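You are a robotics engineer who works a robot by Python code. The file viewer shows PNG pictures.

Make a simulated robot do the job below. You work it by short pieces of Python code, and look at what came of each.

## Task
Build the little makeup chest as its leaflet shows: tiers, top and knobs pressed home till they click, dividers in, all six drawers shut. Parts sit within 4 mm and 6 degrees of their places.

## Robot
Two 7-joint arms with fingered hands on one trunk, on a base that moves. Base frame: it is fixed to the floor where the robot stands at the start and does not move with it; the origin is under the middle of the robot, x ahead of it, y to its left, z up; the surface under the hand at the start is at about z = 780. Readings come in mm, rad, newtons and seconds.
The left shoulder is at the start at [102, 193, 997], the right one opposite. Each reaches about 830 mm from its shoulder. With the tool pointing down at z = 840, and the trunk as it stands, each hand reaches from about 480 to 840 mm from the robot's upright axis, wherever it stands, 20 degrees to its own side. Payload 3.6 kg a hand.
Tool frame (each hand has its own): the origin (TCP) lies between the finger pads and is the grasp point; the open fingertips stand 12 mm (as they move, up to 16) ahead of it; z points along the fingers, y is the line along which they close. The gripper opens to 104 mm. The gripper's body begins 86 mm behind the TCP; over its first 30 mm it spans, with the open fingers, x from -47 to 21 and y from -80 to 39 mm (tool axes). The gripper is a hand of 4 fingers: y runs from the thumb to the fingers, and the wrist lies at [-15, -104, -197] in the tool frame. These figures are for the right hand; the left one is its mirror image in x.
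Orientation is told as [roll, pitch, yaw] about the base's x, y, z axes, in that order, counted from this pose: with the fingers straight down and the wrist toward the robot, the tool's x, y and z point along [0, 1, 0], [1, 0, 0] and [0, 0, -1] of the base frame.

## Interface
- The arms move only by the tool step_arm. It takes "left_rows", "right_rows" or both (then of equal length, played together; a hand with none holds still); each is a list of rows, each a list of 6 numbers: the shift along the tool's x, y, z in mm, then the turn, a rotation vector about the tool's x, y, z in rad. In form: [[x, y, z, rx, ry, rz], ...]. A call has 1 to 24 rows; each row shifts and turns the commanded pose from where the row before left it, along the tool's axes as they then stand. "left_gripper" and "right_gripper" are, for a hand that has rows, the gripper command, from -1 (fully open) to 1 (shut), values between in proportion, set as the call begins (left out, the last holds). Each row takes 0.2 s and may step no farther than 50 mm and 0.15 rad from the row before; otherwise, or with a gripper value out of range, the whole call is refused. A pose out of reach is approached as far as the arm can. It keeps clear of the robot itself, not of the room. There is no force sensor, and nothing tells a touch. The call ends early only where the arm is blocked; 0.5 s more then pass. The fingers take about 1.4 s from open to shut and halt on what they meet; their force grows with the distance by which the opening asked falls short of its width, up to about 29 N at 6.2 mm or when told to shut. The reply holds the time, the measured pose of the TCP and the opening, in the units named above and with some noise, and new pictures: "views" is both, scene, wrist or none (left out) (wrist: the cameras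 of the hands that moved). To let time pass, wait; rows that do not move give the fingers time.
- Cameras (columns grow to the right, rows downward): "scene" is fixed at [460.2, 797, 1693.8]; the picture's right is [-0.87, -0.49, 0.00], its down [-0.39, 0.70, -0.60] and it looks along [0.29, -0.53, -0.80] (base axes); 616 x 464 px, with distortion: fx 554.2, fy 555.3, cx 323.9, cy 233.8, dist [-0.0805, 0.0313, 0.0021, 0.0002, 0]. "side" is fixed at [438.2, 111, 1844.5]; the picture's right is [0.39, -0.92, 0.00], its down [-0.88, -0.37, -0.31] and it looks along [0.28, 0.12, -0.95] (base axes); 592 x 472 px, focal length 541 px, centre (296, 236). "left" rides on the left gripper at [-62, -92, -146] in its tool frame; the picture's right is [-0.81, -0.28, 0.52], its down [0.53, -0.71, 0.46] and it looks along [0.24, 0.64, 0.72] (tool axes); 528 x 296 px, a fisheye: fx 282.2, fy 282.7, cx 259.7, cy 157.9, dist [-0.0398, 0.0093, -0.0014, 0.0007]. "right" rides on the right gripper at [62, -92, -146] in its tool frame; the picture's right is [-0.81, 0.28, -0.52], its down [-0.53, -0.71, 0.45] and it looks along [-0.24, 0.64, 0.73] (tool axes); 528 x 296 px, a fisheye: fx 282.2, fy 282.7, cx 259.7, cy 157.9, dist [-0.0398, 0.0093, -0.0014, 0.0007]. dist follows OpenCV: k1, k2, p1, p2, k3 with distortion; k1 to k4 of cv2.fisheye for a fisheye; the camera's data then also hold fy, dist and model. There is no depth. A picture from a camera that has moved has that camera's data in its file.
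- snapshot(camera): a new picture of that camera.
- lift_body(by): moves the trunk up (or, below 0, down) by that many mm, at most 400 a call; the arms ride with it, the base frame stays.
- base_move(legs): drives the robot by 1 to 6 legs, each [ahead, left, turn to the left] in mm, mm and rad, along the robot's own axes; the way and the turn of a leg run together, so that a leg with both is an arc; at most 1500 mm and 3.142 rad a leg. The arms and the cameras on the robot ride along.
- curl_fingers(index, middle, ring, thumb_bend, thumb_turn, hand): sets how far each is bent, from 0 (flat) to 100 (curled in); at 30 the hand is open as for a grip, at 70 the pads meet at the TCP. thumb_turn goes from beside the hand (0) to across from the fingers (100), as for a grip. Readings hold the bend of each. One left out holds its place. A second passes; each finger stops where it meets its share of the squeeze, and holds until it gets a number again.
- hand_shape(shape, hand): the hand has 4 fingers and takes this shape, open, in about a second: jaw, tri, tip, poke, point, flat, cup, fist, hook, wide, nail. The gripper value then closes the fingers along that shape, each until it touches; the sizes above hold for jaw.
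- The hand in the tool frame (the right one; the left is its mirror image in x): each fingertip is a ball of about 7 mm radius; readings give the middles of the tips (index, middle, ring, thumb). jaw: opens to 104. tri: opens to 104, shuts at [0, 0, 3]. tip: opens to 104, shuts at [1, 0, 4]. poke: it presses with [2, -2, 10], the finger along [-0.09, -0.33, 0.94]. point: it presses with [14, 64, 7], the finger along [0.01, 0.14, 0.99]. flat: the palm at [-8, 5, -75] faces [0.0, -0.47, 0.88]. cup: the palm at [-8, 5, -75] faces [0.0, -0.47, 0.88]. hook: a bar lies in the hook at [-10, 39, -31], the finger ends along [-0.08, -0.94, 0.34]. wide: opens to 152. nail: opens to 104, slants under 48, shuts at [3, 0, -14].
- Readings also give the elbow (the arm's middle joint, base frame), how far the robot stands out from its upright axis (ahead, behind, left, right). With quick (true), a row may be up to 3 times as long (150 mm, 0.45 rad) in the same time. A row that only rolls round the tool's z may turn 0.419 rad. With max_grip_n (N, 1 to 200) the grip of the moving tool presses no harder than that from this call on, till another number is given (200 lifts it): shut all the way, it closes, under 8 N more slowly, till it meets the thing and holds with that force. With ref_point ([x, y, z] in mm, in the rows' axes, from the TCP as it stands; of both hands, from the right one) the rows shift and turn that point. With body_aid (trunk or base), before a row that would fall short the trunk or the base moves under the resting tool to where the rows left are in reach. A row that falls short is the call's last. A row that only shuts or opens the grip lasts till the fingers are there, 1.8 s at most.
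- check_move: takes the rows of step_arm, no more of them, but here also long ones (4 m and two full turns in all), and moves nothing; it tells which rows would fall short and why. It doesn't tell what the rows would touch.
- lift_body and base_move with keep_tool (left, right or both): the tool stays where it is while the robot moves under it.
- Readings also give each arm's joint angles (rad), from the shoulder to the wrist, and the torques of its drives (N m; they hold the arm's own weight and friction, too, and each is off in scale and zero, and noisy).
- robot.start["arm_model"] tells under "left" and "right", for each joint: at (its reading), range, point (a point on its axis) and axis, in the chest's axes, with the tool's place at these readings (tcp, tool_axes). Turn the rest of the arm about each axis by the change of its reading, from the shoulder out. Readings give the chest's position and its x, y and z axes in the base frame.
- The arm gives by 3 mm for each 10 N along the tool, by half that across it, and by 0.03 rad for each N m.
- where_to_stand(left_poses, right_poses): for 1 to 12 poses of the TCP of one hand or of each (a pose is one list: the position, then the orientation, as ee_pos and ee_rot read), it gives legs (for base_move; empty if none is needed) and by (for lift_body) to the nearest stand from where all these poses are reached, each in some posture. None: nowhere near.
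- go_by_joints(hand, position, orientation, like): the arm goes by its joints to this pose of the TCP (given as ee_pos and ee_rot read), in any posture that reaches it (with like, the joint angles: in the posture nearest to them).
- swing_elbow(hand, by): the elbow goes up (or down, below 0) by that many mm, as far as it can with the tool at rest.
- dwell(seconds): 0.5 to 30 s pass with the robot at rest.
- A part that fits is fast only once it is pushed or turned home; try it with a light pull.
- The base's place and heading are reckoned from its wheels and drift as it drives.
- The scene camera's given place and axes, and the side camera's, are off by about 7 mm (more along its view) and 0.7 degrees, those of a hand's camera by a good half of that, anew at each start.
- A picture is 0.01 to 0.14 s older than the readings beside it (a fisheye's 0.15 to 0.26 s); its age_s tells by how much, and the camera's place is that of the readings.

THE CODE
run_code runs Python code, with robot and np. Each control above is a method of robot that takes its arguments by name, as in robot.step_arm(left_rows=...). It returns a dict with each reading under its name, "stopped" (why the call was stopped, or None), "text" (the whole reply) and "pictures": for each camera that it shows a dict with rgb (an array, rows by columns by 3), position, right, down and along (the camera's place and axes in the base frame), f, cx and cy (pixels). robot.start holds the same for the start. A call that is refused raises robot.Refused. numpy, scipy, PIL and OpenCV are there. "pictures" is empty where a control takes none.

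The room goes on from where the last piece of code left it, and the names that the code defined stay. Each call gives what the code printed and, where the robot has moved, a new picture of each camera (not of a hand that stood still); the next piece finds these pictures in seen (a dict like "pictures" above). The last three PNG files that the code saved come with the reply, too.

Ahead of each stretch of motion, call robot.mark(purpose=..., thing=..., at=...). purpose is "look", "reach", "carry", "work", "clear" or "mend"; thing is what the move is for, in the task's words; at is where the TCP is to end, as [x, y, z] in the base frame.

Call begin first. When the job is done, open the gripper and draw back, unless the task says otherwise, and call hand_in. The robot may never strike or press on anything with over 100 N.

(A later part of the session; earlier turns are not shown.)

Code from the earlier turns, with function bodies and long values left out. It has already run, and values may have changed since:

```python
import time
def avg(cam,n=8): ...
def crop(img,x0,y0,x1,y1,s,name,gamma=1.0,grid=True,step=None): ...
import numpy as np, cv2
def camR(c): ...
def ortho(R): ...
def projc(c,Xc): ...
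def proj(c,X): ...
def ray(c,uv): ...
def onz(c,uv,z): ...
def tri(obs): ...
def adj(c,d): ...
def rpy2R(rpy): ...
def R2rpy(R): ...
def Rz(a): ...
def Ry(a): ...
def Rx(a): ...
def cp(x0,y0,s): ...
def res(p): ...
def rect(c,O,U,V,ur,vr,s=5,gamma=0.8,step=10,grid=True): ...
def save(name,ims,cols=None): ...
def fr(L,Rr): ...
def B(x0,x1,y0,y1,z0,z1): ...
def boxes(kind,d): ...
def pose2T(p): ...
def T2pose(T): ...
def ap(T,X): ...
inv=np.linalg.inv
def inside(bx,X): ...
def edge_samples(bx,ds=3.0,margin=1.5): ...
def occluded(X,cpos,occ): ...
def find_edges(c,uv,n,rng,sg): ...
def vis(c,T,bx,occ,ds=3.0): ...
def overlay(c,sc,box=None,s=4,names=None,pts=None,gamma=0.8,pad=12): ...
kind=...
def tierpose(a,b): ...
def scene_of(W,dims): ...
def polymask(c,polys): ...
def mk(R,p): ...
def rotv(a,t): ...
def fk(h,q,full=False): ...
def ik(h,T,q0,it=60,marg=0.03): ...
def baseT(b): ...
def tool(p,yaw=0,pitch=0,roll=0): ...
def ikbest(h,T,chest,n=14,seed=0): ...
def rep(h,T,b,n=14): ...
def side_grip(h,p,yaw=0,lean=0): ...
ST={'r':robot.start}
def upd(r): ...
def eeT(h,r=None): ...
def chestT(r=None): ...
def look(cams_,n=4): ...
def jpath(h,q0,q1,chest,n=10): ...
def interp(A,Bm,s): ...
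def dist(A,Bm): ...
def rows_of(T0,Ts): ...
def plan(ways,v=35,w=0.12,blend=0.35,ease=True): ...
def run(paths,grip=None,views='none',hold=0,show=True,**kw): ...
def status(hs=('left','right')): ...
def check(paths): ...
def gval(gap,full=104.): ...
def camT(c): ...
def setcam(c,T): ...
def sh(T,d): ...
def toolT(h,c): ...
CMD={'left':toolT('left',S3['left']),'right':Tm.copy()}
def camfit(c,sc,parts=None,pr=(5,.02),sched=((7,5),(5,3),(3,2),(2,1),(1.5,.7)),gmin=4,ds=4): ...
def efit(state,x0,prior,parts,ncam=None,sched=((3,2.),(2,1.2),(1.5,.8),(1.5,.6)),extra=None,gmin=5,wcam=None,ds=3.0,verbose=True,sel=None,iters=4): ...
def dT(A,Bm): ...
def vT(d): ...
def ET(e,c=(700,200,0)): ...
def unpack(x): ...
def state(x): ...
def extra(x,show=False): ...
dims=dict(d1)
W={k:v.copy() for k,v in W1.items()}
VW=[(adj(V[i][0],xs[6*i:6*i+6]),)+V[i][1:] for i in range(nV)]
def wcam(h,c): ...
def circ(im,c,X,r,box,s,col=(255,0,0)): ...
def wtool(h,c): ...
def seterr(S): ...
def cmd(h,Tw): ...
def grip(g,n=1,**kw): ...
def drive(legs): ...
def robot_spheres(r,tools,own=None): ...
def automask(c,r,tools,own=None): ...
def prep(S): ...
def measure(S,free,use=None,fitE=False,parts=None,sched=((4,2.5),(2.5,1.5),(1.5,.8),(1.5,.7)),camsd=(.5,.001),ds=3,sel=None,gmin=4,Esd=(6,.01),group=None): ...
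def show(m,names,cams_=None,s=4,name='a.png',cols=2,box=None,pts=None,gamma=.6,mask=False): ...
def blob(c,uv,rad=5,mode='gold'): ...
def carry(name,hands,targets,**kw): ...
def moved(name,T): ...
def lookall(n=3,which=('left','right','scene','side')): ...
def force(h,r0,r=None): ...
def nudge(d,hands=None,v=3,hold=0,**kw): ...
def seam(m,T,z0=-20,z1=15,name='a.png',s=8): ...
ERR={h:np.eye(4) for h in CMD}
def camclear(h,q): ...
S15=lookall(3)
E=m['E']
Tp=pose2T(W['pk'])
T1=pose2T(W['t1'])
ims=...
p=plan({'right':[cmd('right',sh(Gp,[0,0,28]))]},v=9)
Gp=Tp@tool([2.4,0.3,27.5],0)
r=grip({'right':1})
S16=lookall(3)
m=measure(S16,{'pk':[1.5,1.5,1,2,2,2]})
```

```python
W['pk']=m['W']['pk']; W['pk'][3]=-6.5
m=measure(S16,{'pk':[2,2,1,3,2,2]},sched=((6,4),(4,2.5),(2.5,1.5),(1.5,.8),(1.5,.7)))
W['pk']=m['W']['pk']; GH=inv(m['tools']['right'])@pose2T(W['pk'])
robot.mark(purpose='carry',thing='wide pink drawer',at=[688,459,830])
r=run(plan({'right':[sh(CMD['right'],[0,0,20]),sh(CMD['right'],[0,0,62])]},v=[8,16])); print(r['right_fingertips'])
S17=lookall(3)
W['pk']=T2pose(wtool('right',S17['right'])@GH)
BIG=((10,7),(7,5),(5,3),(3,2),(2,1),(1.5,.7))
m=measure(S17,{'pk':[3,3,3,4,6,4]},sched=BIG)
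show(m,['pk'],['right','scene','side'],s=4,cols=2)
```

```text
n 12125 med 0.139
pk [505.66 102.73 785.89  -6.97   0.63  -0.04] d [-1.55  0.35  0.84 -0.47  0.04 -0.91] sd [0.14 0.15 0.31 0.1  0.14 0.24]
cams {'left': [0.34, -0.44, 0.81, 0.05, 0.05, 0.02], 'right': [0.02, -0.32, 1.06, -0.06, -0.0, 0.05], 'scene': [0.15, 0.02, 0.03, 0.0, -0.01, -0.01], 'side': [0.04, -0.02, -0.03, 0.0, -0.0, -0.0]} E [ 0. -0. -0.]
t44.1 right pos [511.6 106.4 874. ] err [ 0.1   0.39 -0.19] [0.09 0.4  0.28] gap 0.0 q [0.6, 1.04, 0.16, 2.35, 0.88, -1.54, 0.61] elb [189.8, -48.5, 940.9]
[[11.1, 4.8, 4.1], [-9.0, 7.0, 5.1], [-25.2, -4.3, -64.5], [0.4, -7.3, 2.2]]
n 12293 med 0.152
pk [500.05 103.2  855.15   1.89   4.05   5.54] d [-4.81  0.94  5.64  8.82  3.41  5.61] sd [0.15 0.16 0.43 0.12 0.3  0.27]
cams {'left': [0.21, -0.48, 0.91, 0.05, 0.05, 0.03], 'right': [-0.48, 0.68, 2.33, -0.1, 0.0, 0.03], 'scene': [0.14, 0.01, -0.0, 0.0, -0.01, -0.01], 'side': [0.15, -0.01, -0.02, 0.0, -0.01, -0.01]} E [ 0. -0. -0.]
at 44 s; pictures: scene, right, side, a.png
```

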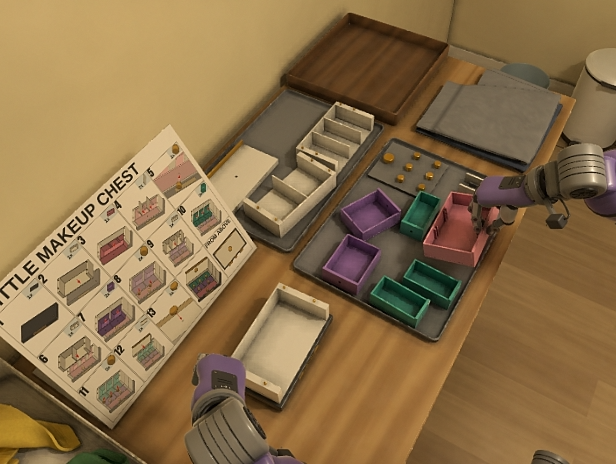

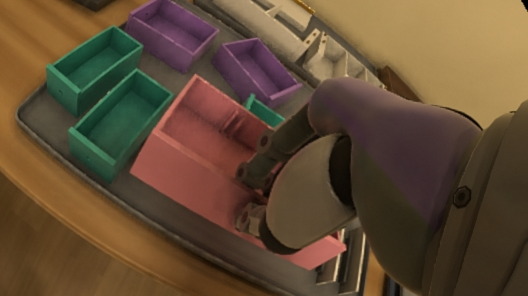

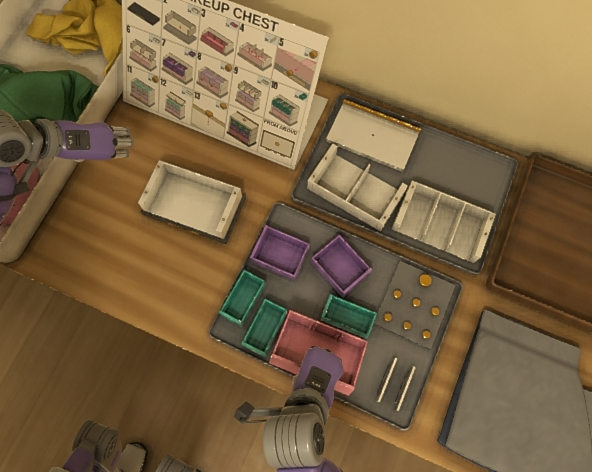

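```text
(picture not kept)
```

```python
lib8='''
def gradims(c,sg):
    im=cv2.GaussianBlur(c['frgb'],(0,0),sg); return cv2.Sobel(im,cv2.CV_32F,1,0)/8,cv2.Sobel(im,cv2.CV_32F,0,1)/8
def escore(cs,G,T,bx,occ,ds=5):
    tot=0
    for c,(gx,gy) in zip(cs,G):
        _,_,uv,n,_=vis(c,T,bx,occ+[(T,bx)],ds)
        if len(uv)<3: continue
        u=uv[:,0].astype(np.float32)[None];v=uv[:,1].astype(np.float32)[None]
        g=cv2.remap(gx,u,v,cv2.INTER_LINEAR)[0]*n[:,:1]+cv2.remap(gy,u,v,cv2.INTER_LINEAR)[0]*n[:,1:]
        tot+=(np.sqrt(np.minimum(np.linalg.norm(g,axis=1),25))-1.2).sum()
    return tot
def search(S,name,T0,pivot,sd,use=None,n=60,gens=9,seed=0):
    "cross-entropy search about a pivot; sd = x,y,z mm, rx,ry,rz deg in the part's axes"
    C,_=prep(S); cs=[C[k] for k in (use or C)]; bx=boxes(kind[name],dims); rg=np.random.default_rng(seed)
    occ=[v for k,v in scene_of(W,dims).items() if k!=name and np.linalg.norm(v[0][:3,3]-T0[:3,3])<150]
    Pv=mk(T0[:3,:3],pivot); mu=np.zeros(6); cov=np.diag(np.array(sd,float)**2)
    f=lambda x:Pv@vT(np.r_[x[:3],np.radians(x[3:])])@inv(Pv)@T0
    for g in range(gens):
        G=[gradims(c,max(.8,2.5*.8**g)*(1 if c.get('model')=='fisheye' else .6)) for c in cs]
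        X=rg.multivariate_normal(mu,cov,n*(3 if g==0 else 1)); X[0]=mu; s=np.array([escore(cs,G,f(x),bx,occ) for x in X]); el=X[np.argsort(-s)[:8]]
        cov=.6*np.cov(el.T)+.3*cov+np.eye(6)*.02; mu=el[:4].mean(0)
    print('search',mu,s.max().round()); return f(mu)
'''
exec(lib8); open('lib.py','a').write(lib8)
t=time.time()
Tt=wtool('right',S17['right'])
T=search(S17,'pk',Tt@GH@np.eye(4),ap(Tt,[0,0,3]),[1,1,1.5,3,12,4],use=['right','scene','side']); print(time.time()-t)
W['pk']=T2pose(T)
m=measure(S17,{'pk':[3,3,3,4,6,4]})
show(m,['pk'],['right','scene','side'],s=3,cols=3)
```

```text
search [ 0.54  0.93 -2.55  5.06 15.12  9.51] 2199.0
20.596559524536133
n 12664 med 0.155
pk [500.61 103.45 847.88   2.74  15.62   4.8 ] d [ 0.36 -1.22 -0.59 -0.74  0.38 -1.69] sd [0.12 0.13 0.33 0.11 0.15 0.2 ]
cams {'left': [0.21, -0.48, 0.92, 0.05, 0.05, 0.03], 'right': [-0.17, 0.48, 2.37, -0.11, -0.02, -0.01], 'scene': [0.18, 0.07, -0.05, 0.0, -0.01, -0.0], 'side': [0.07, 0.07, -0.06, 0.0, -0.0, -0.0]} E [ 0. -0. -0.]
at 44 s; pictures: none, as the robot has not moved
```

View /workdir/runs/start0/a.png

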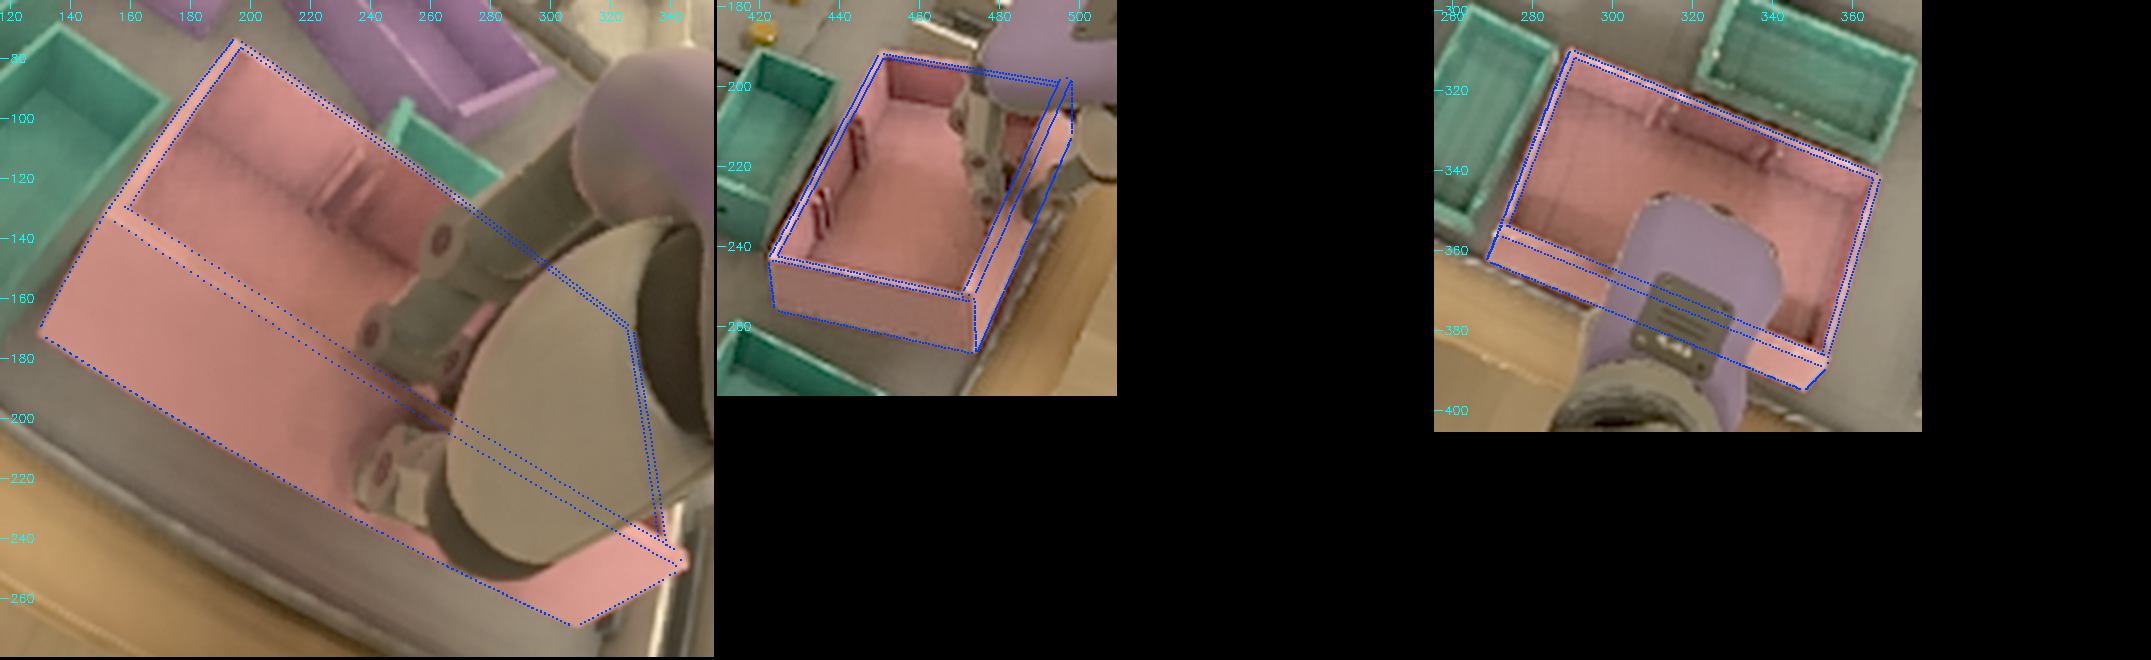

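```python
W['pk']=m['W']['pk']; GH=inv(m['tools']['right'])@pose2T(W['pk']); print(T2pose(GH))
tg=[pose2T([512,115,856,2.6,2,0])]
p=carry('pk',['right'],tg,v=10,w=.05); check(p)
r=run(p); moved('pk',tg[-1]); print(r['right_fingertips'])
S18=lookall(3)
def track(S,name,h,GH,sd=(1,1,1,2,4,3),use=None,free=None,do_search=True,**kw):
    Tt=wtool(h,S[h]); T=Tt@GH
    if do_search: T=search(S,name,T,ap(Tt,[0,0,3]),sd,use=use,n=40,gens=6)
    W[name]=T2pose(T); m=measure(S,dict({name:[2,2,2,3,3,3]},**(free or {})),**kw); W[name]=m['W'][name]
    G2=inv(m['tools'][h])@pose2T(W[name]); d=dT(GH,G2); print('slip in hand',d[:3],np.degrees(d[3:]))
    return m,G2
m,GH=track(S18,'pk','right',GH,use=['right','scene','side'])
show(m,['pk'],['right','scene','side'],s=2,cols=3,name='t1.png')
```

```text
[   0.35   -8.61   24.37   85.14  -15.34 -174.98]
7 rows: every row is in reach
right fingertips at the last pose, as now bent (base frame): [[522.0, 130.0, 879.0], [524.0, 110.0, 880.0], [496.0, 99.0, 946.0], [510.0, 119.0, 879.0]]
t46.0 right pos [517.4 118.9 881.9] err [ 1.07 -0.66 -1.58] [0.08 0.36 0.13] gap 0.0 q [0.44, 0.96, 0.21, 2.51, 0.6, -1.41, 0.63] elb [158.9, -33.8, 921.4]
[[8.1, 6.5, 4.1], [-7.6, 5.9, 4.2], [-25.2, -4.3, -64.5], [0.4, -7.3, 2.2]]
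search [ 1.19 -0.97 -1.28  4.12 -0.38 -0.83] 2026.0
n 12232 med 0.163
pk [514.11 115.25 856.21   0.04   2.04   0.54] d [ 0.07 -0.95  0.07 -1.69  0.51 -3.55] sd [0.16 0.15 0.27 0.14 0.13 0.21]
cams {'left': [0.28, -0.56, 0.79, 0.06, 0.04, 0.02], 'right': [-0.12, 0.28, 0.42, -0.0, 0.0, 0.14], 'scene': [0.16, 0.01, 0.03, 0.0, -0.01, -0.01], 'side': [-0.02, -0.03, -0.07, 0.0, 0.0, 0.0]} E [ 0. -0. -0.]
slip in hand [ 1.19 -0.15 -0.73] [ 0.52  0.2  -2.45]
at 46 s; pictures: scene, right, side, t1.png
```

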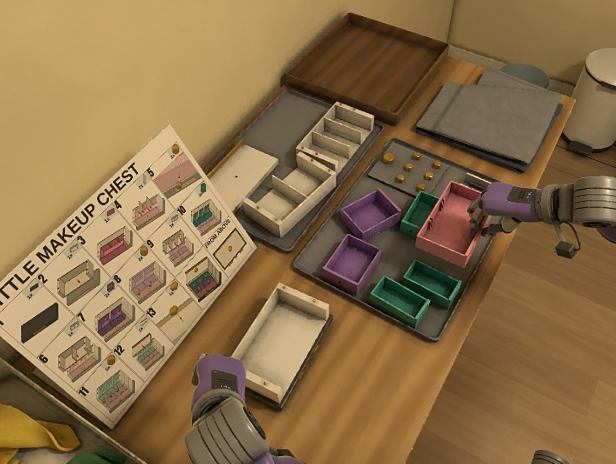

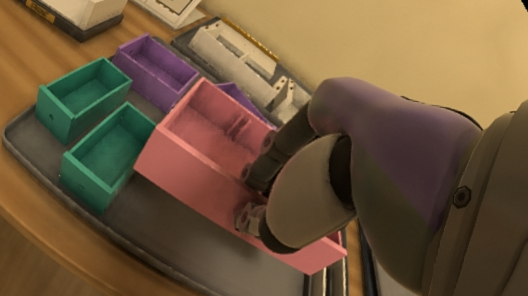

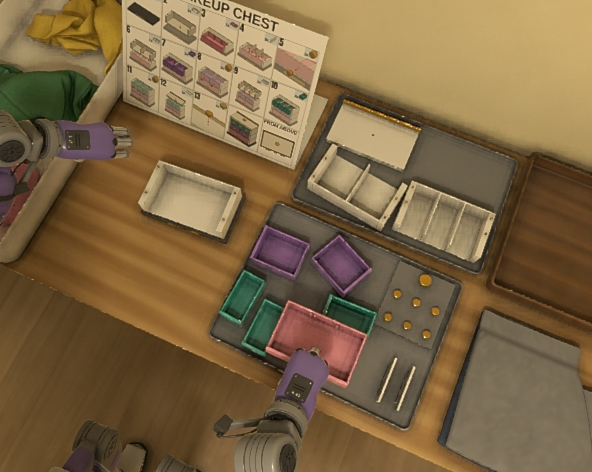

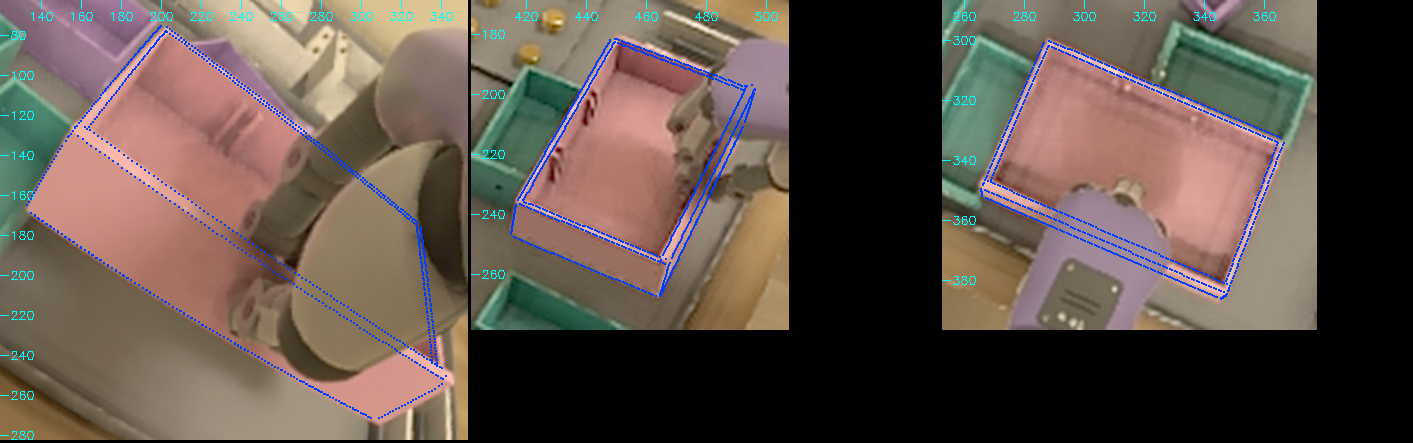

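```python
T1=pose2T(W['t1'])
tg=[pose2T([555,345,853,2.6,2,0]),T1@pose2T([-165,0,30,0,2,0]),T1@pose2T([-153,0,11,0,2,0])]
p=carry('pk',['right'],tg,v=[28,22,9],w=.05); check(p)
r=run(p); moved('pk',tg[-1]); print(r['right_fingertips'])
S19=lookall(3)
m,GH=track(S19,'pk','right',GH)
def relp(a,b,m=None):
    w=m['W'] if m else W; return T2pose(inv(pose2T(w[a]))@pose2T(w[b]))
def drel(tn,dn,m=None):
    w=m['W'] if m else W; T=inv(pose2T(w[tn]))@pose2T(w[dn]); print('rel',T2pose(T),'back bottom',ap(T,[96.6,0,0]),'back top',ap(T,[96.6,0,33])); return T
drel('t1','pk')
show(m,['pk','t1'],s=2,cols=2,name='t1.png')
```

```text
17 rows: right hand would fall short: row 1, 2, 3 (row 1: joint 4 at its end (1 is at the shoulder); short by 14.0 mm and 0.0 rad; another posture of the arm reaches the last pose; with body_aid the robot looks for a place from which the rows are in reach)
right fingertips at the last pose, as now bent (base frame): [[594.0, 466.0, 835.0], [594.0, 450.0, 836.0], [568.0, 438.0, 901.0], [581.0, 458.0, 834.0]]
t46.5 right pos [519.7 125.  882.8] err [ -67.75 -333.38   45.18] [ 0.61  0.48 -2.43] gap 0.0 q [0.48, 0.96, 0.16, 2.51, 0.58, -1.43, 0.65] elb [168.6, -35.2, 919.3]
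[[8.1, 6.5, 4.1], [-7.6, 5.9, 4.2], [-25.2, -4.3, -64.5], [0.4, -7.3, 2.2]]
search [-0.13  0.54 -0.93 -0.06 -0.13 -1.5 ] 2010.0
n 12166 med 0.155
pk [515.9  121.28 855.38  -1.38   1.99  -0.02] d [ 0.73 -1.43 -1.29  0.13  0.02 -0.36] sd [0.13 0.15 0.29 0.1  0.13 0.23]
cams {'left': [0.18, -0.74, 0.6, 0.08, 0.04, 0.02], 'right': [0.1, 1.43, 1.48, -0.04, -0.0, 0.02], 'scene': [0.19, 0.02, 0.01, 0.0, -0.01, -0.01], 'side': [0.15, 0.01, -0.02, 0.0, -0.01, -0.01]} E [ 0. -0. -0.]
slip in hand [ 0.38  0.48 -0.59] [-0.44 -0.13 -1.34]
rel [-238.43 -328.81   56.     -4.02    1.99   -0.02] back bottom [-142.12 -335.57   52.65] back top [-140.98 -335.64   85.63]
at 47 s; pictures: scene, right, side, t1.png
```

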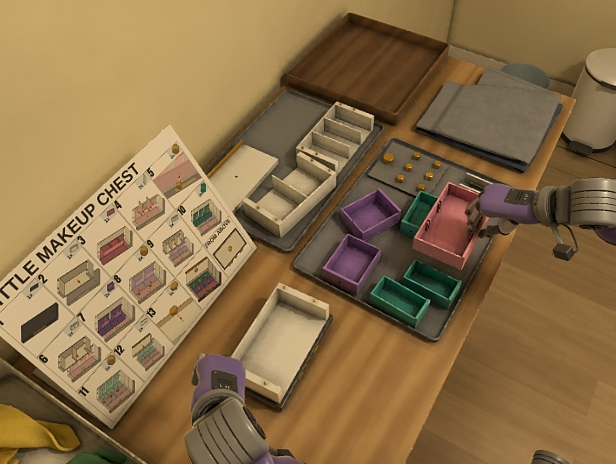

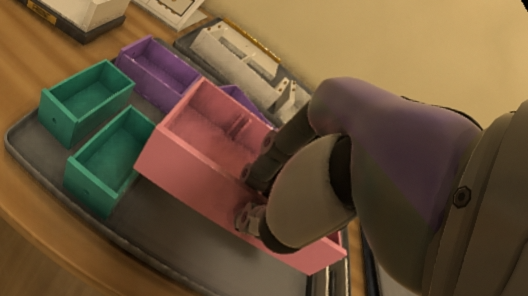

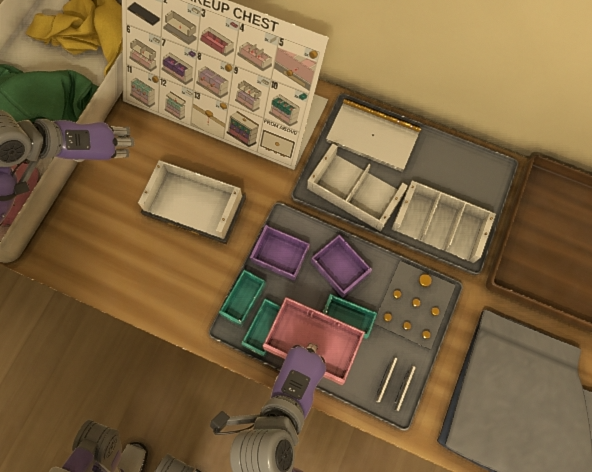

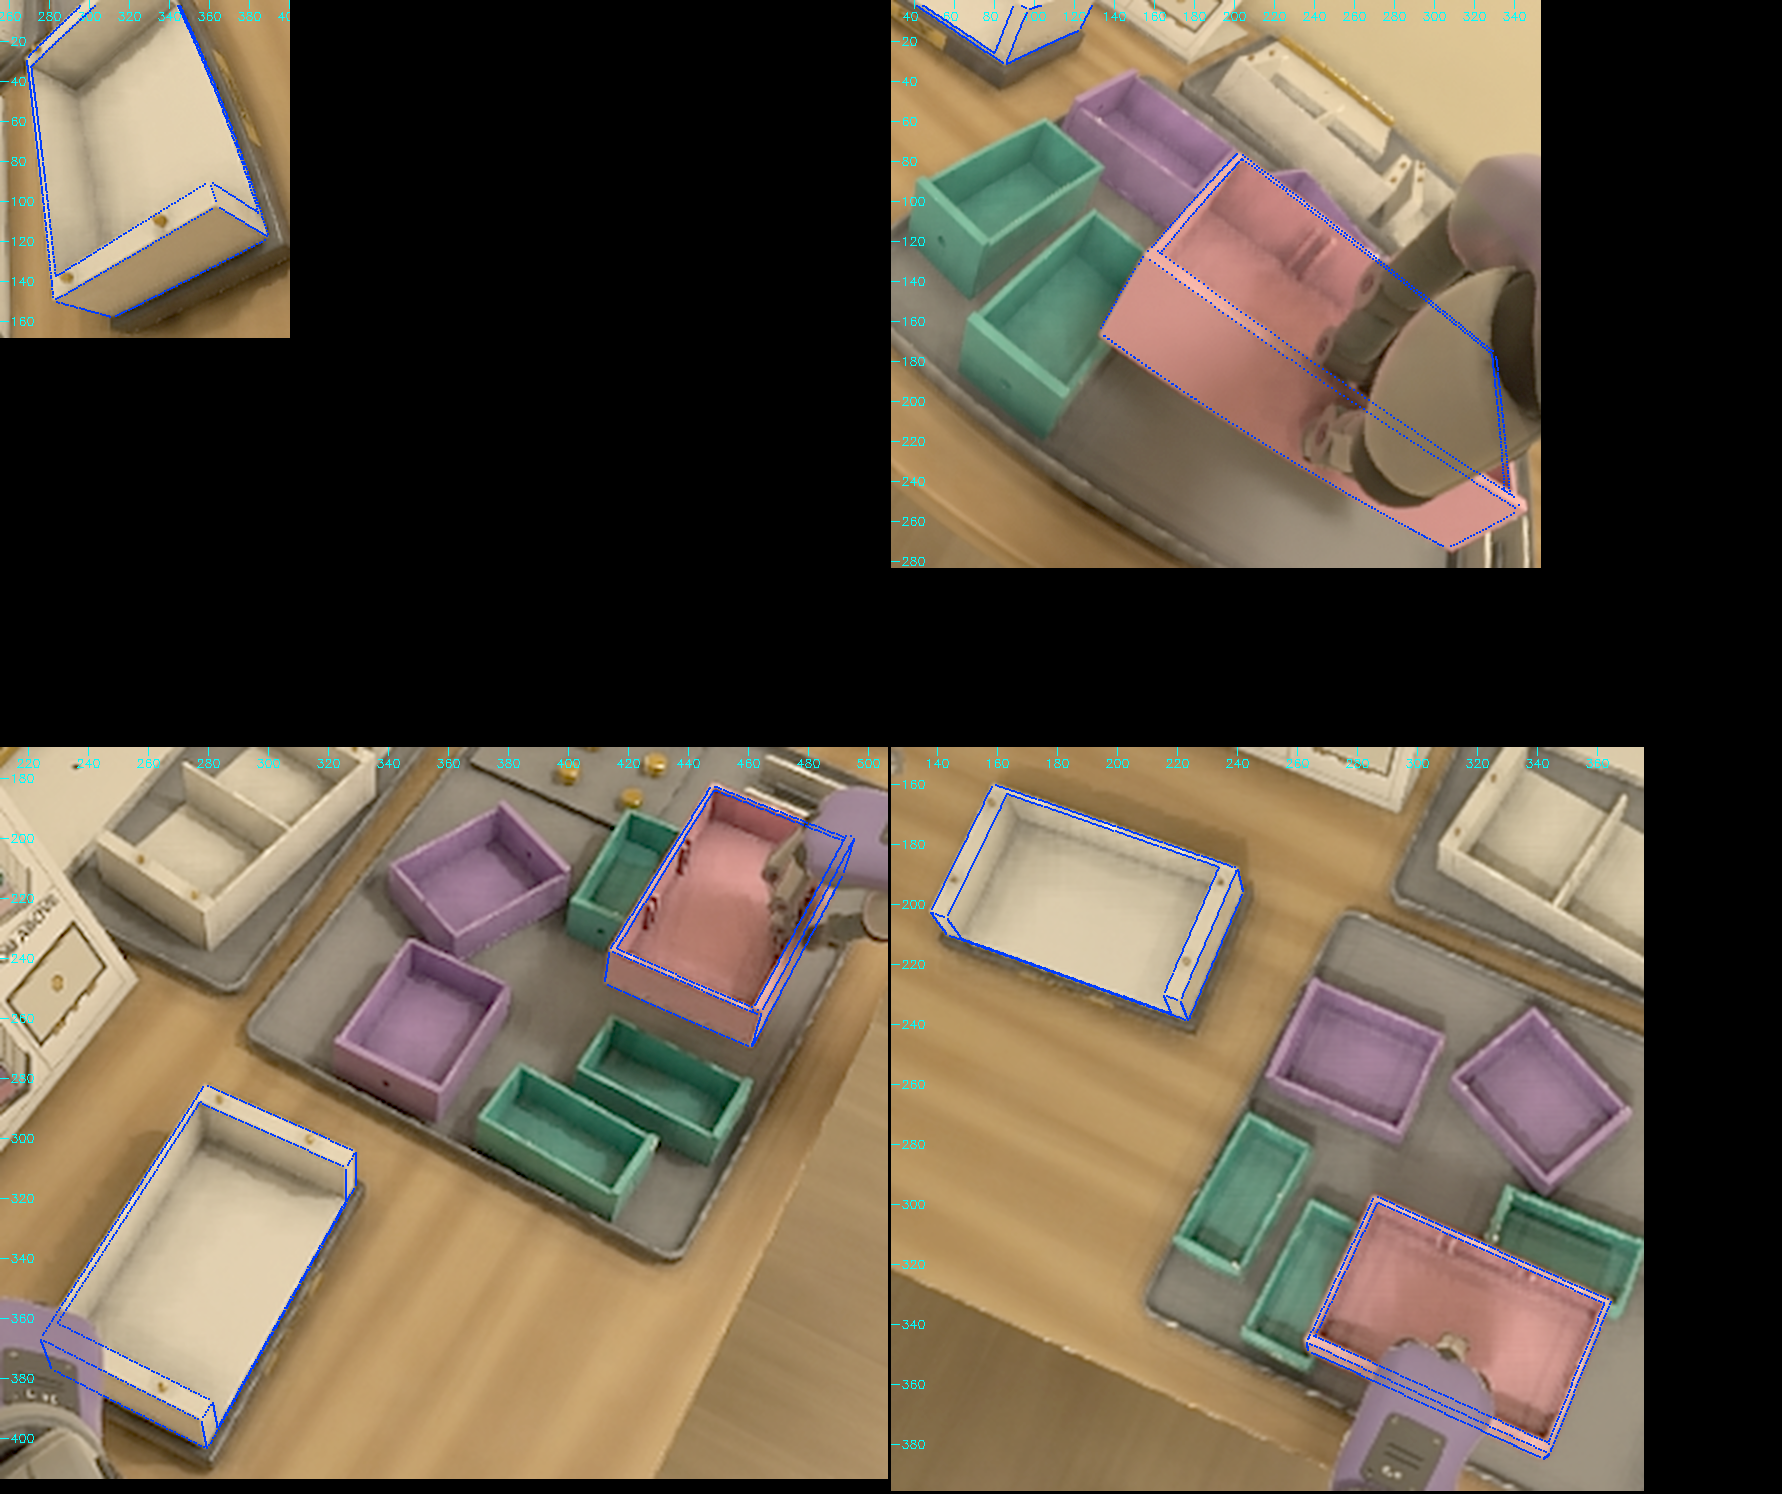

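```python
print(ST['r']['text'][:600])
def check(paths,quiet=False):
    N=len(next(iter(paths.values()))); idx=np.unique(np.linspace(0,N-1,min(N,24)).round().astype(int))
    t=robot.check_move(**{h+'_rows':rows_of(CMD[h],[p[i] for i in idx]) for h,p in paths.items()})['text']
    ok='every row is in reach' in t
    if not ok or not quiet: print(N,'rows:',t.split('\n')[0] if ok else t)
    return ok
_run=run
def run(paths,**kw):
    if not check(paths,True): raise RuntimeError('out of reach')
    r=_run(paths,**kw)
    for h in paths:
        if np.linalg.norm(eeT(h)[:3,3]-CMD[h][:3,3])>22: print(r['text']); raise RuntimeError('fell short')
    return r
CMD['right']=toolT('right',S19['right']); ERR['right']=np.eye(4)
tg=[pose2T([575,170,856,2.6,2,0]),pose2T([580,380,853,2.6,2,0]),T1@pose2T([-158,0,30,0,2,0]),T1@pose2T([-153,0,11,0,2,0])]
p=carry('pk',['right'],tg,v=[25,28,22,9],w=.05); check(p)
```

```text
t: 46.5
left_ee_pos: [745.2, 627.0, 905.9]
left_ee_rot: [0.44, -0.002, -1.13]
left_finger_gap: 36.2
left_shape: jaw
left_bend: [56.0, 57.0, 57.0, 57.0, 100.0]
left_fingertips: [[-5.8, 24.1, 3.7], [11.5, 24.2, 3.9], [28.0, 24.5, -0.3], [0.8, -26.6, 2.9]]
left_joint angles: [1.503, 0.515, -0.41, 1.438, 0.974, -1.403, -0.902]
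left_joint torques: [14.39, 2.93, 4.38, 3.52, 0.24, 0.78, -0.02]
left_elbow: [389.6, 756.6, 952.7]
right_ee_pos: [519.7, 125.0, 882.8]
right_ee_rot: [-0.068, -0.241, -0.015]
right_finger_gap: 0.0
right_shape: tri
right_bend: [70.0, 70.0, 100.0, 68.0, 100.0]
right_fingertips:
18 rows: every row is in reach
at 47 s; pictures: scene, side
```

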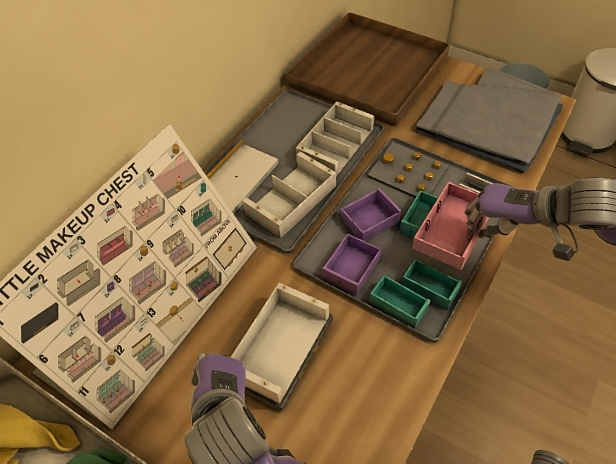

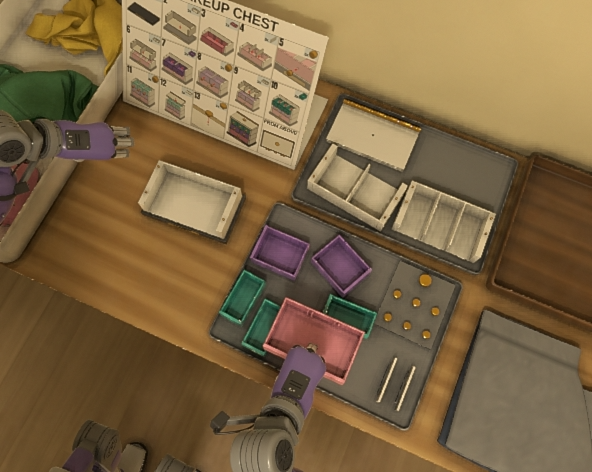

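```python
tg=[pose2T([575,170,856,2.6,2,0]),pose2T([575,380,853,2.6,2,0]),T1@pose2T([-164,0,32,0,2,0]),T1@pose2T([-160,0,13,0,2,0])]
p=carry('pk',['right'],tg,v=[25,28,22,9],w=.05)
r=run(p); moved('pk',tg[-1]); print(r['right_fingertips'])
S20=lookall(3)
m,GH=track(S20,'pk','right',GH)
drel('t1','pk')
show(m,['pk','t1'],s=2,cols=2,name='t2.png')
```

```text
t50.4 right pos [582.2 459.2 839.7] err [ 0.91  1.69 -1.34] [0.15 0.09 0.24] gap 0.0 q [1.23, 0.12, -0.98, 2.02, -0.14, -1.8, 0.88] elb [357.0, 216.1, 859.2]
[[8.1, 6.5, 4.1], [-7.6, 5.9, 4.2], [-25.2, -4.3, -64.5], [0.3, -7.4, 2.4]]
search [-1.17 -0.26  1.54 -1.45  0.41 -2.06] 2233.0
n 10608 med 0.139
pk [576.7  455.68 815.38   0.94   2.14  -0.5 ] d [-0.37 -0.    0.25  0.3  -0.25  0.92] sd [0.12 0.12 0.27 0.09 0.15 0.16]
cams {'left': [0.51, -0.22, 0.72, 0.07, 0.03, 0.05], 'right': [0.29, -0.31, 0.33, 0.05, -0.01, -0.0], 'scene': [0.34, -0.03, 0.18, -0.0, -0.01, -0.02], 'side': [0.03, -0.05, -0.22, -0.0, -0.0, -0.0]} E [ 0. -0. -0.]
slip in hand [-2.35 -0.78  1.55] [-0.55  0.17 -1.8 ]
rel [-162.28    2.43   16.     -1.71    2.14   -0.5 ] back bottom [-65.79  -0.44  12.4 ] back top [-64.55  -0.19  45.37]
at 50 s; pictures: scene, right, side, t2.png
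```

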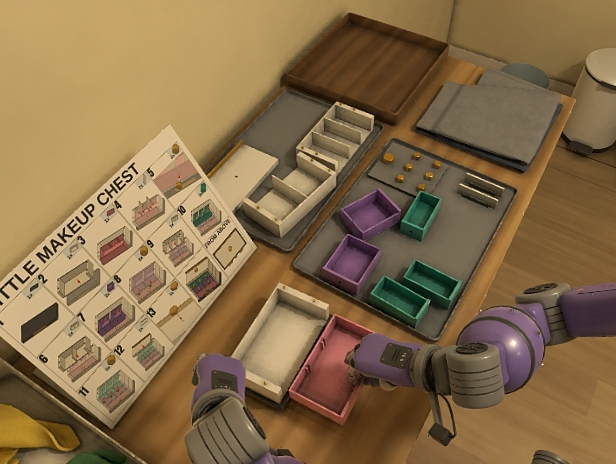

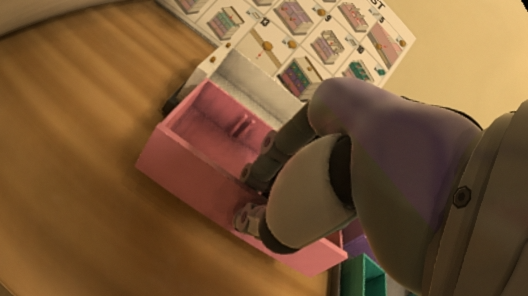

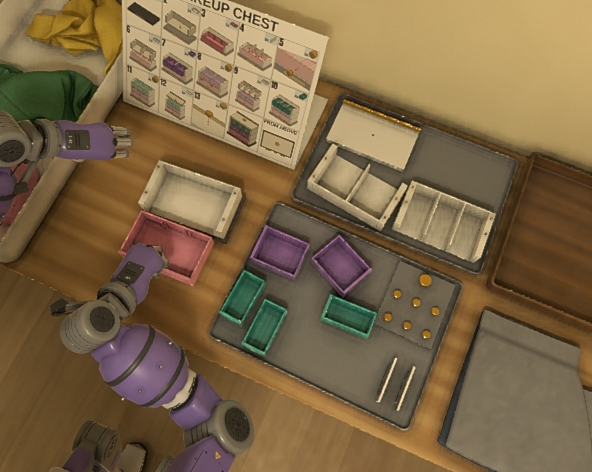

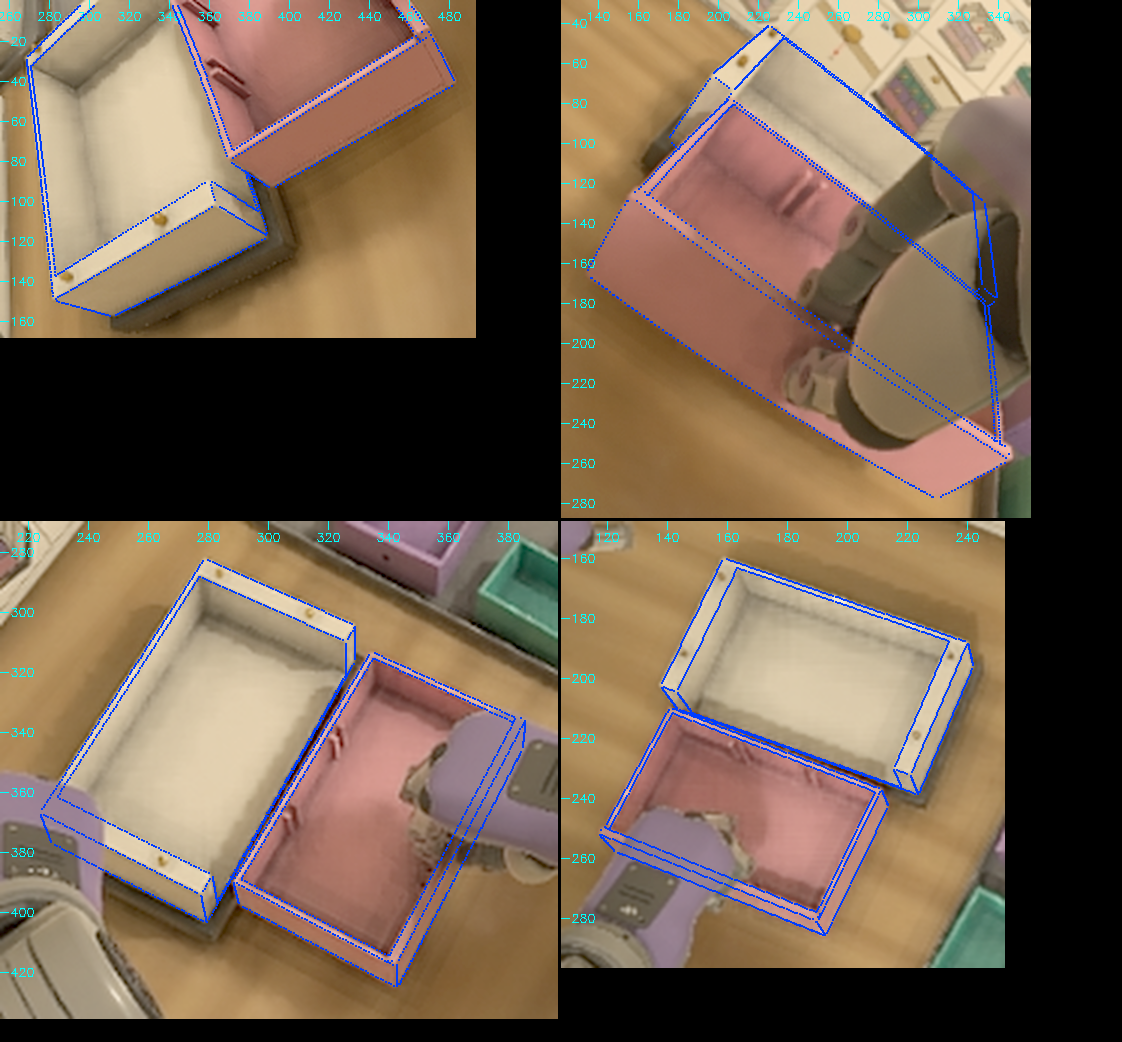

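```python
tg=[T1@pose2T([-150,0,9,0,2,0])]
r=run(carry('pk',['right'],tg,v=5,w=.02)); moved('pk',tg[-1]); print(r['right_fingertips'])
S21=lookall(3)
m,GH=track(S21,'pk','right',GH,do_search=False,free={'t1':[.3,.3,.2,.1,0,0]},group={'t1':['base']})
drel('t1','pk',m)
show(m,['pk','t1'],['left','right'],s=4,cols=2,name='t1.png',box={'left':(330,50,430,140),'right':(160,40,260,130)})
```

```text
t51.6 right pos [594.6 456.9 832.6] err [ 0.97  1.37 -1.45] [ 0.38 -0.02  0.16] gap 0.2 q [1.22, 0.14, -0.96, 2.0, -0.11, -1.72, 0.86] elb [356.8, 205.1, 860.1]
[[8.1, 6.5, 4.1], [-8.8, 5.2, 4.5], [-25.2, -4.3, -64.5], [1.0, -7.9, 2.4]]
n 10391 med 0.133
pk [590.13 453.33 807.64   0.31   1.11  -0.99] d [ 0.59  0.47 -0.37 -2.4  -0.81 -1.28] sd [0.13 0.13 0.27 0.09 0.15 0.16]
t1 [739.1  460.75 799.46   2.59  -0.     0.  ] d [ 0.18  0.02  0.08 -0.05 -0.    0.  ] sd [0.12 0.1  0.14 0.06 0.   0.  ]
cams {'left': [0.14, -0.6, 1.37, 0.07, 0.04, 0.02], 'right': [-0.75, -0.3, 0.48, 0.01, -0.04, -0.0], 'scene': [0.24, 0.01, -0.0, 0.0, -0.01, -0.02], 'side': [0.03, -0.03, -0.15, 0.0, -0.0, -0.0]} E [ 0. -0. -0.]
slip in hand [ 0.2  -0.31  0.25] [-1.24 -0.82 -2.43]
rel [-149.15   -0.66    8.18   -2.28    1.11   -0.99] back bottom [-52.64  -4.51   6.31] back top [-51.98  -3.97  39.3 ]
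at 52 s; pictures: scene, right, side, t1.png
```

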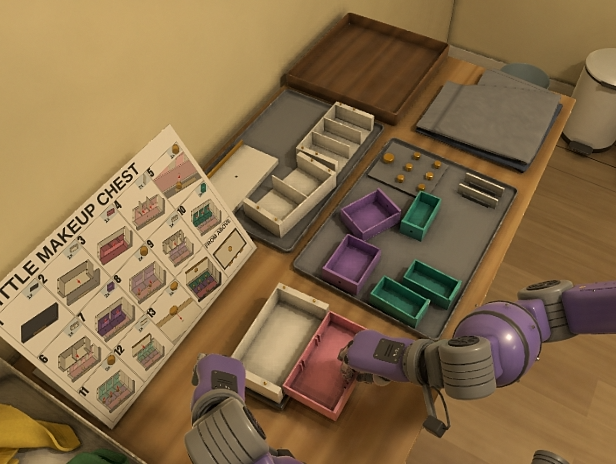

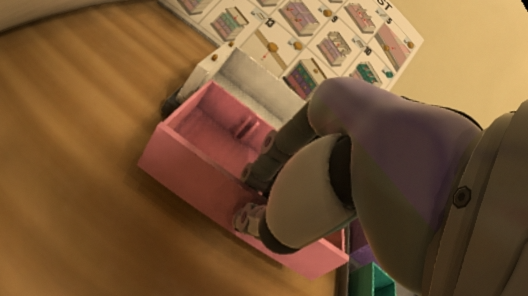

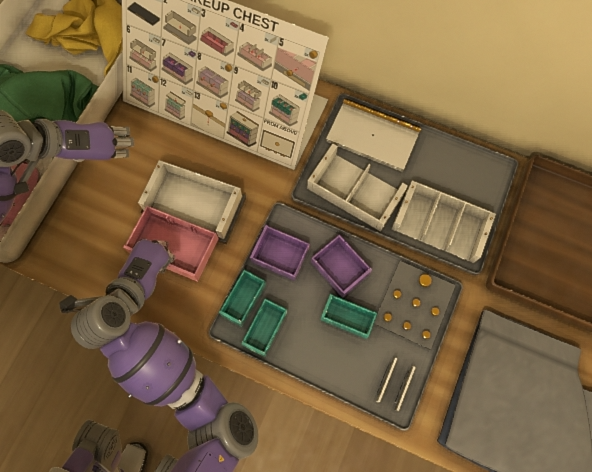

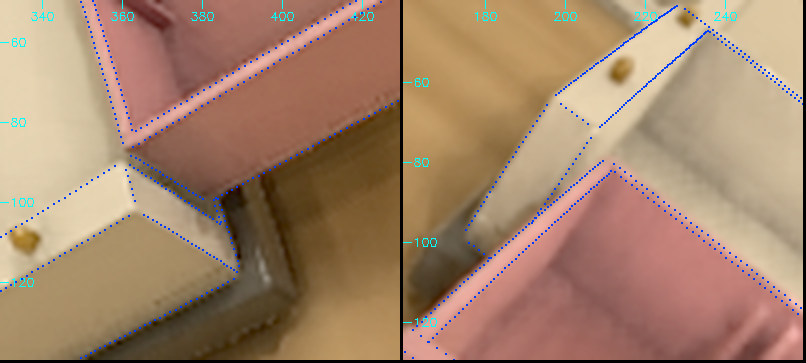

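```python
def lnudge(h,T,steps,v=4,**kw):
    "cumulative shifts in frame T's axes"
    return run(plan({h:[sh(CMD[h],inv(E)[:3,:3]@T[:3,:3]@np.array(d,float)) for d in steps]},v=v,ease=False),**kw)
r0=ST['r']
r=lnudge('right',T1,[[2.5,1,0],[3,7.5,0],[17,7.5,0]],v=4); print(force('right',r0),r['right_fingertips'])
S22=lookall(3)
m,GH=track(S22,'pk','right',GH)
drel('t1','pk',m)
show(m,['pk','t1'],s=2,cols=2,name='t2.png')
```

```text
t53.2 right pos [610.9 464.9 833.7] err [ 0.65  1.06 -0.35] [ 0.38 -0.02  0.05] gap 0.2 q [1.24, 0.12, -0.95, 1.92, -0.1, -1.69, 0.85] elb [361.7, 211.9, 861.6]
[-2.86 -0.58  3.12] [[7.7, 7.3, 3.2], [-9.1, 5.3, 3.1], [-25.2, -4.3, -64.5], [1.0, -7.9, 2.4]]
search [-0.53 -0.08  0.06 -0.21 -0.75 -2.16] 2323.0
n 10272 med 0.137
pk [606.43 461.24 808.3   -1.77   0.39  -1.17] d [ 0.31  0.03 -0.13  0.18  0.06  0.1 ] sd [0.13 0.12 0.26 0.09 0.15 0.16]
cams {'left': [0.33, -0.35, 1.49, 0.08, 0.04, 0.0], 'right': [-0.32, 0.22, 0.41, 0.0, -0.01, -0.01], 'scene': [0.31, 0.08, -0.01, 0.0, -0.01, -0.03], 'side': [0.01, -0.02, -0.15, 0.0, -0.0, -0.01]} E [ 0. -0. -0.]
slip in hand [-0.12 -0.07  0.45] [-0.11 -0.7  -1.99]
rel [-132.33    6.62    8.92   -4.41    0.39   -1.17] back bottom [-36.02  -0.81   8.26] back top [-35.74  -0.16  41.26]
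at 53 s; pictures: scene, right, side, t2.png
```

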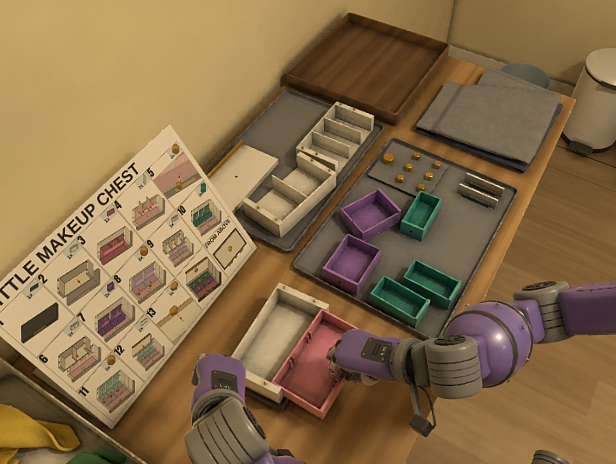

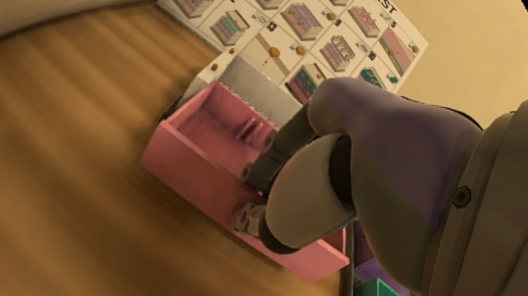

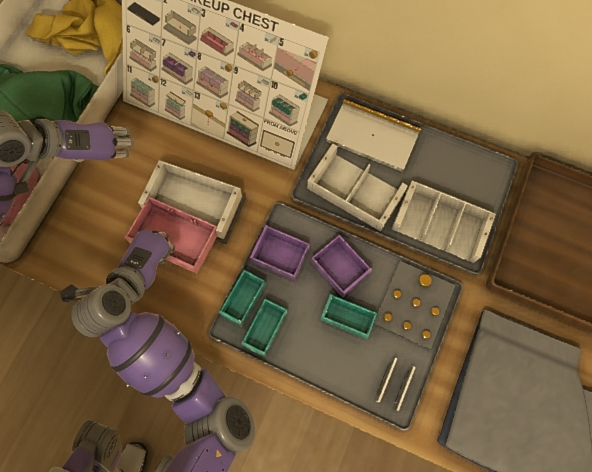

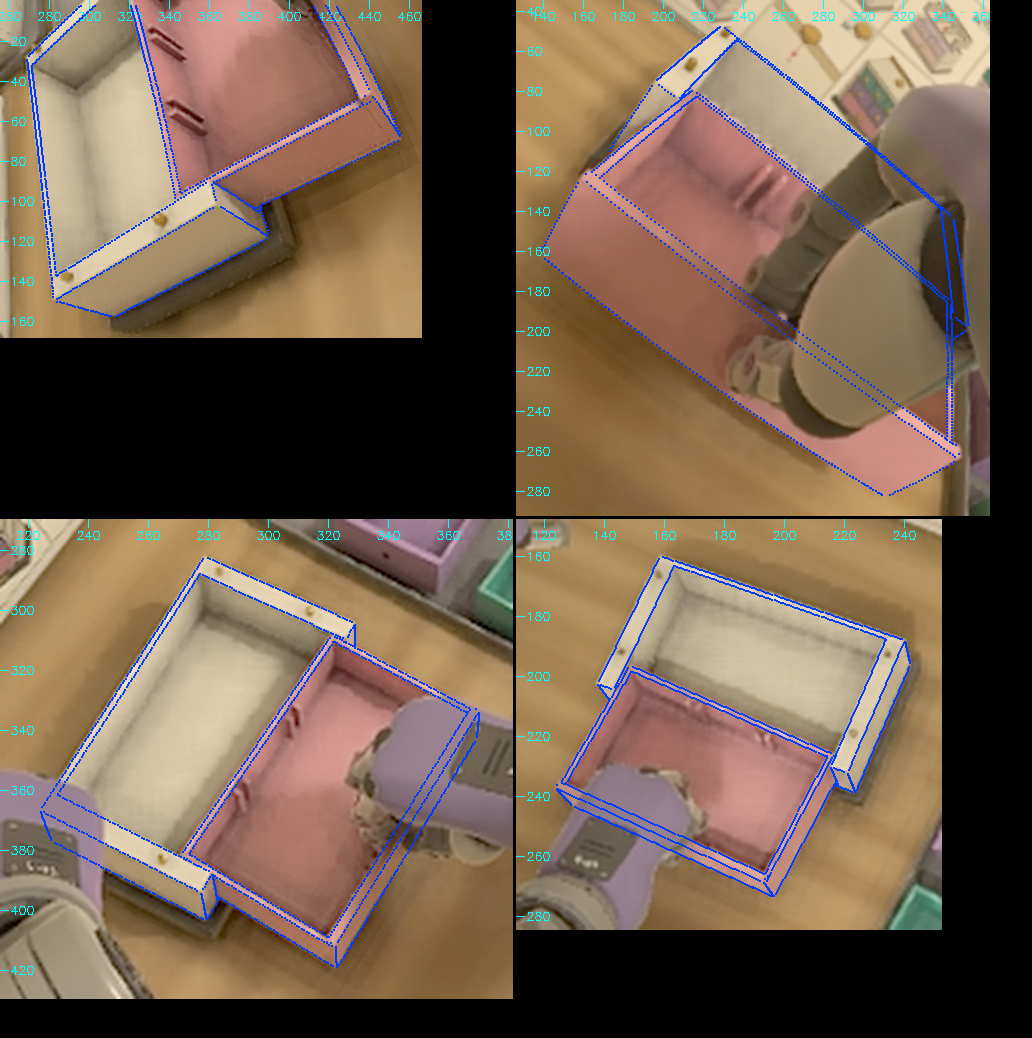

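```python
robot.mark(purpose='work',thing='wide pink drawer, slid shut',at=[692,459,829])
tg=[T1@pose2T([-128,0,6.5,-0.5,0.6,0]),T1@pose2T([-70,0,5,-0.5,0.6,0]),T1@pose2T([-50,0,3.6,-0.5,0.4,0])]
r0=ST['r']
r=run(carry('pk',['right'],tg,v=[4,14,7],w=.03)); print(force('right',r0),r['right_fingertips'])
S23=lookall(3)
m,GH=track(S23,'pk','right',GH)
drel('t1','pk',m)
show(m,['pk','t1'],s=2,cols=2,name='t1.png')
```

```text
t55.9 right pos [692.2 463.7 829.2] err [-0.57  2.87  0.46] [0.15 0.08 0.33] gap 0.2 q [1.36, 0.11, -0.86, 1.63, 0.04, -1.42, 0.75] elb [391.7, 215.5, 887.6]
[-1.04 -0.03  2.53] [[7.7, 7.3, 3.2], [-9.1, 5.3, 3.1], [-25.2, -4.3, -64.5], [-0.1, -7.7, 2.2]]
search [ 0.04  0.28  1.17  2.02 -2.58  1.09] 1723.0
n 9833 med 0.154
pk [690.47 459.9  804.22   3.68  -3.01   1.55] d [ 2.06 -1.29 -1.66  0.24 -0.82 -0.3 ] sd [0.2  0.15 0.28 0.12 0.15 0.18]
cams {'left': [0.23, -0.42, 0.85, 0.04, 0.04, 0.04], 'right': [1.04, 0.35, 0.22, -0.04, 0.05, 0.03], 'scene': [0.1, 0.02, -0.08, 0.0, -0.01, -0.01], 'side': [0.02, -0.03, -0.07, 0.0, -0.0, -0.0]} E [ 0. -0. -0.]
slip in hand [ 2.89  0.85 -0.96] [ 1.74 -3.39  1.4 ]
rel [-48.44   1.41   4.84   1.04  -3.01   1.55] back bottom [48.01  3.16  9.91] back top [46.29  2.24 42.86]
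at 56 s; pictures: scene, right, side, t1.png
```

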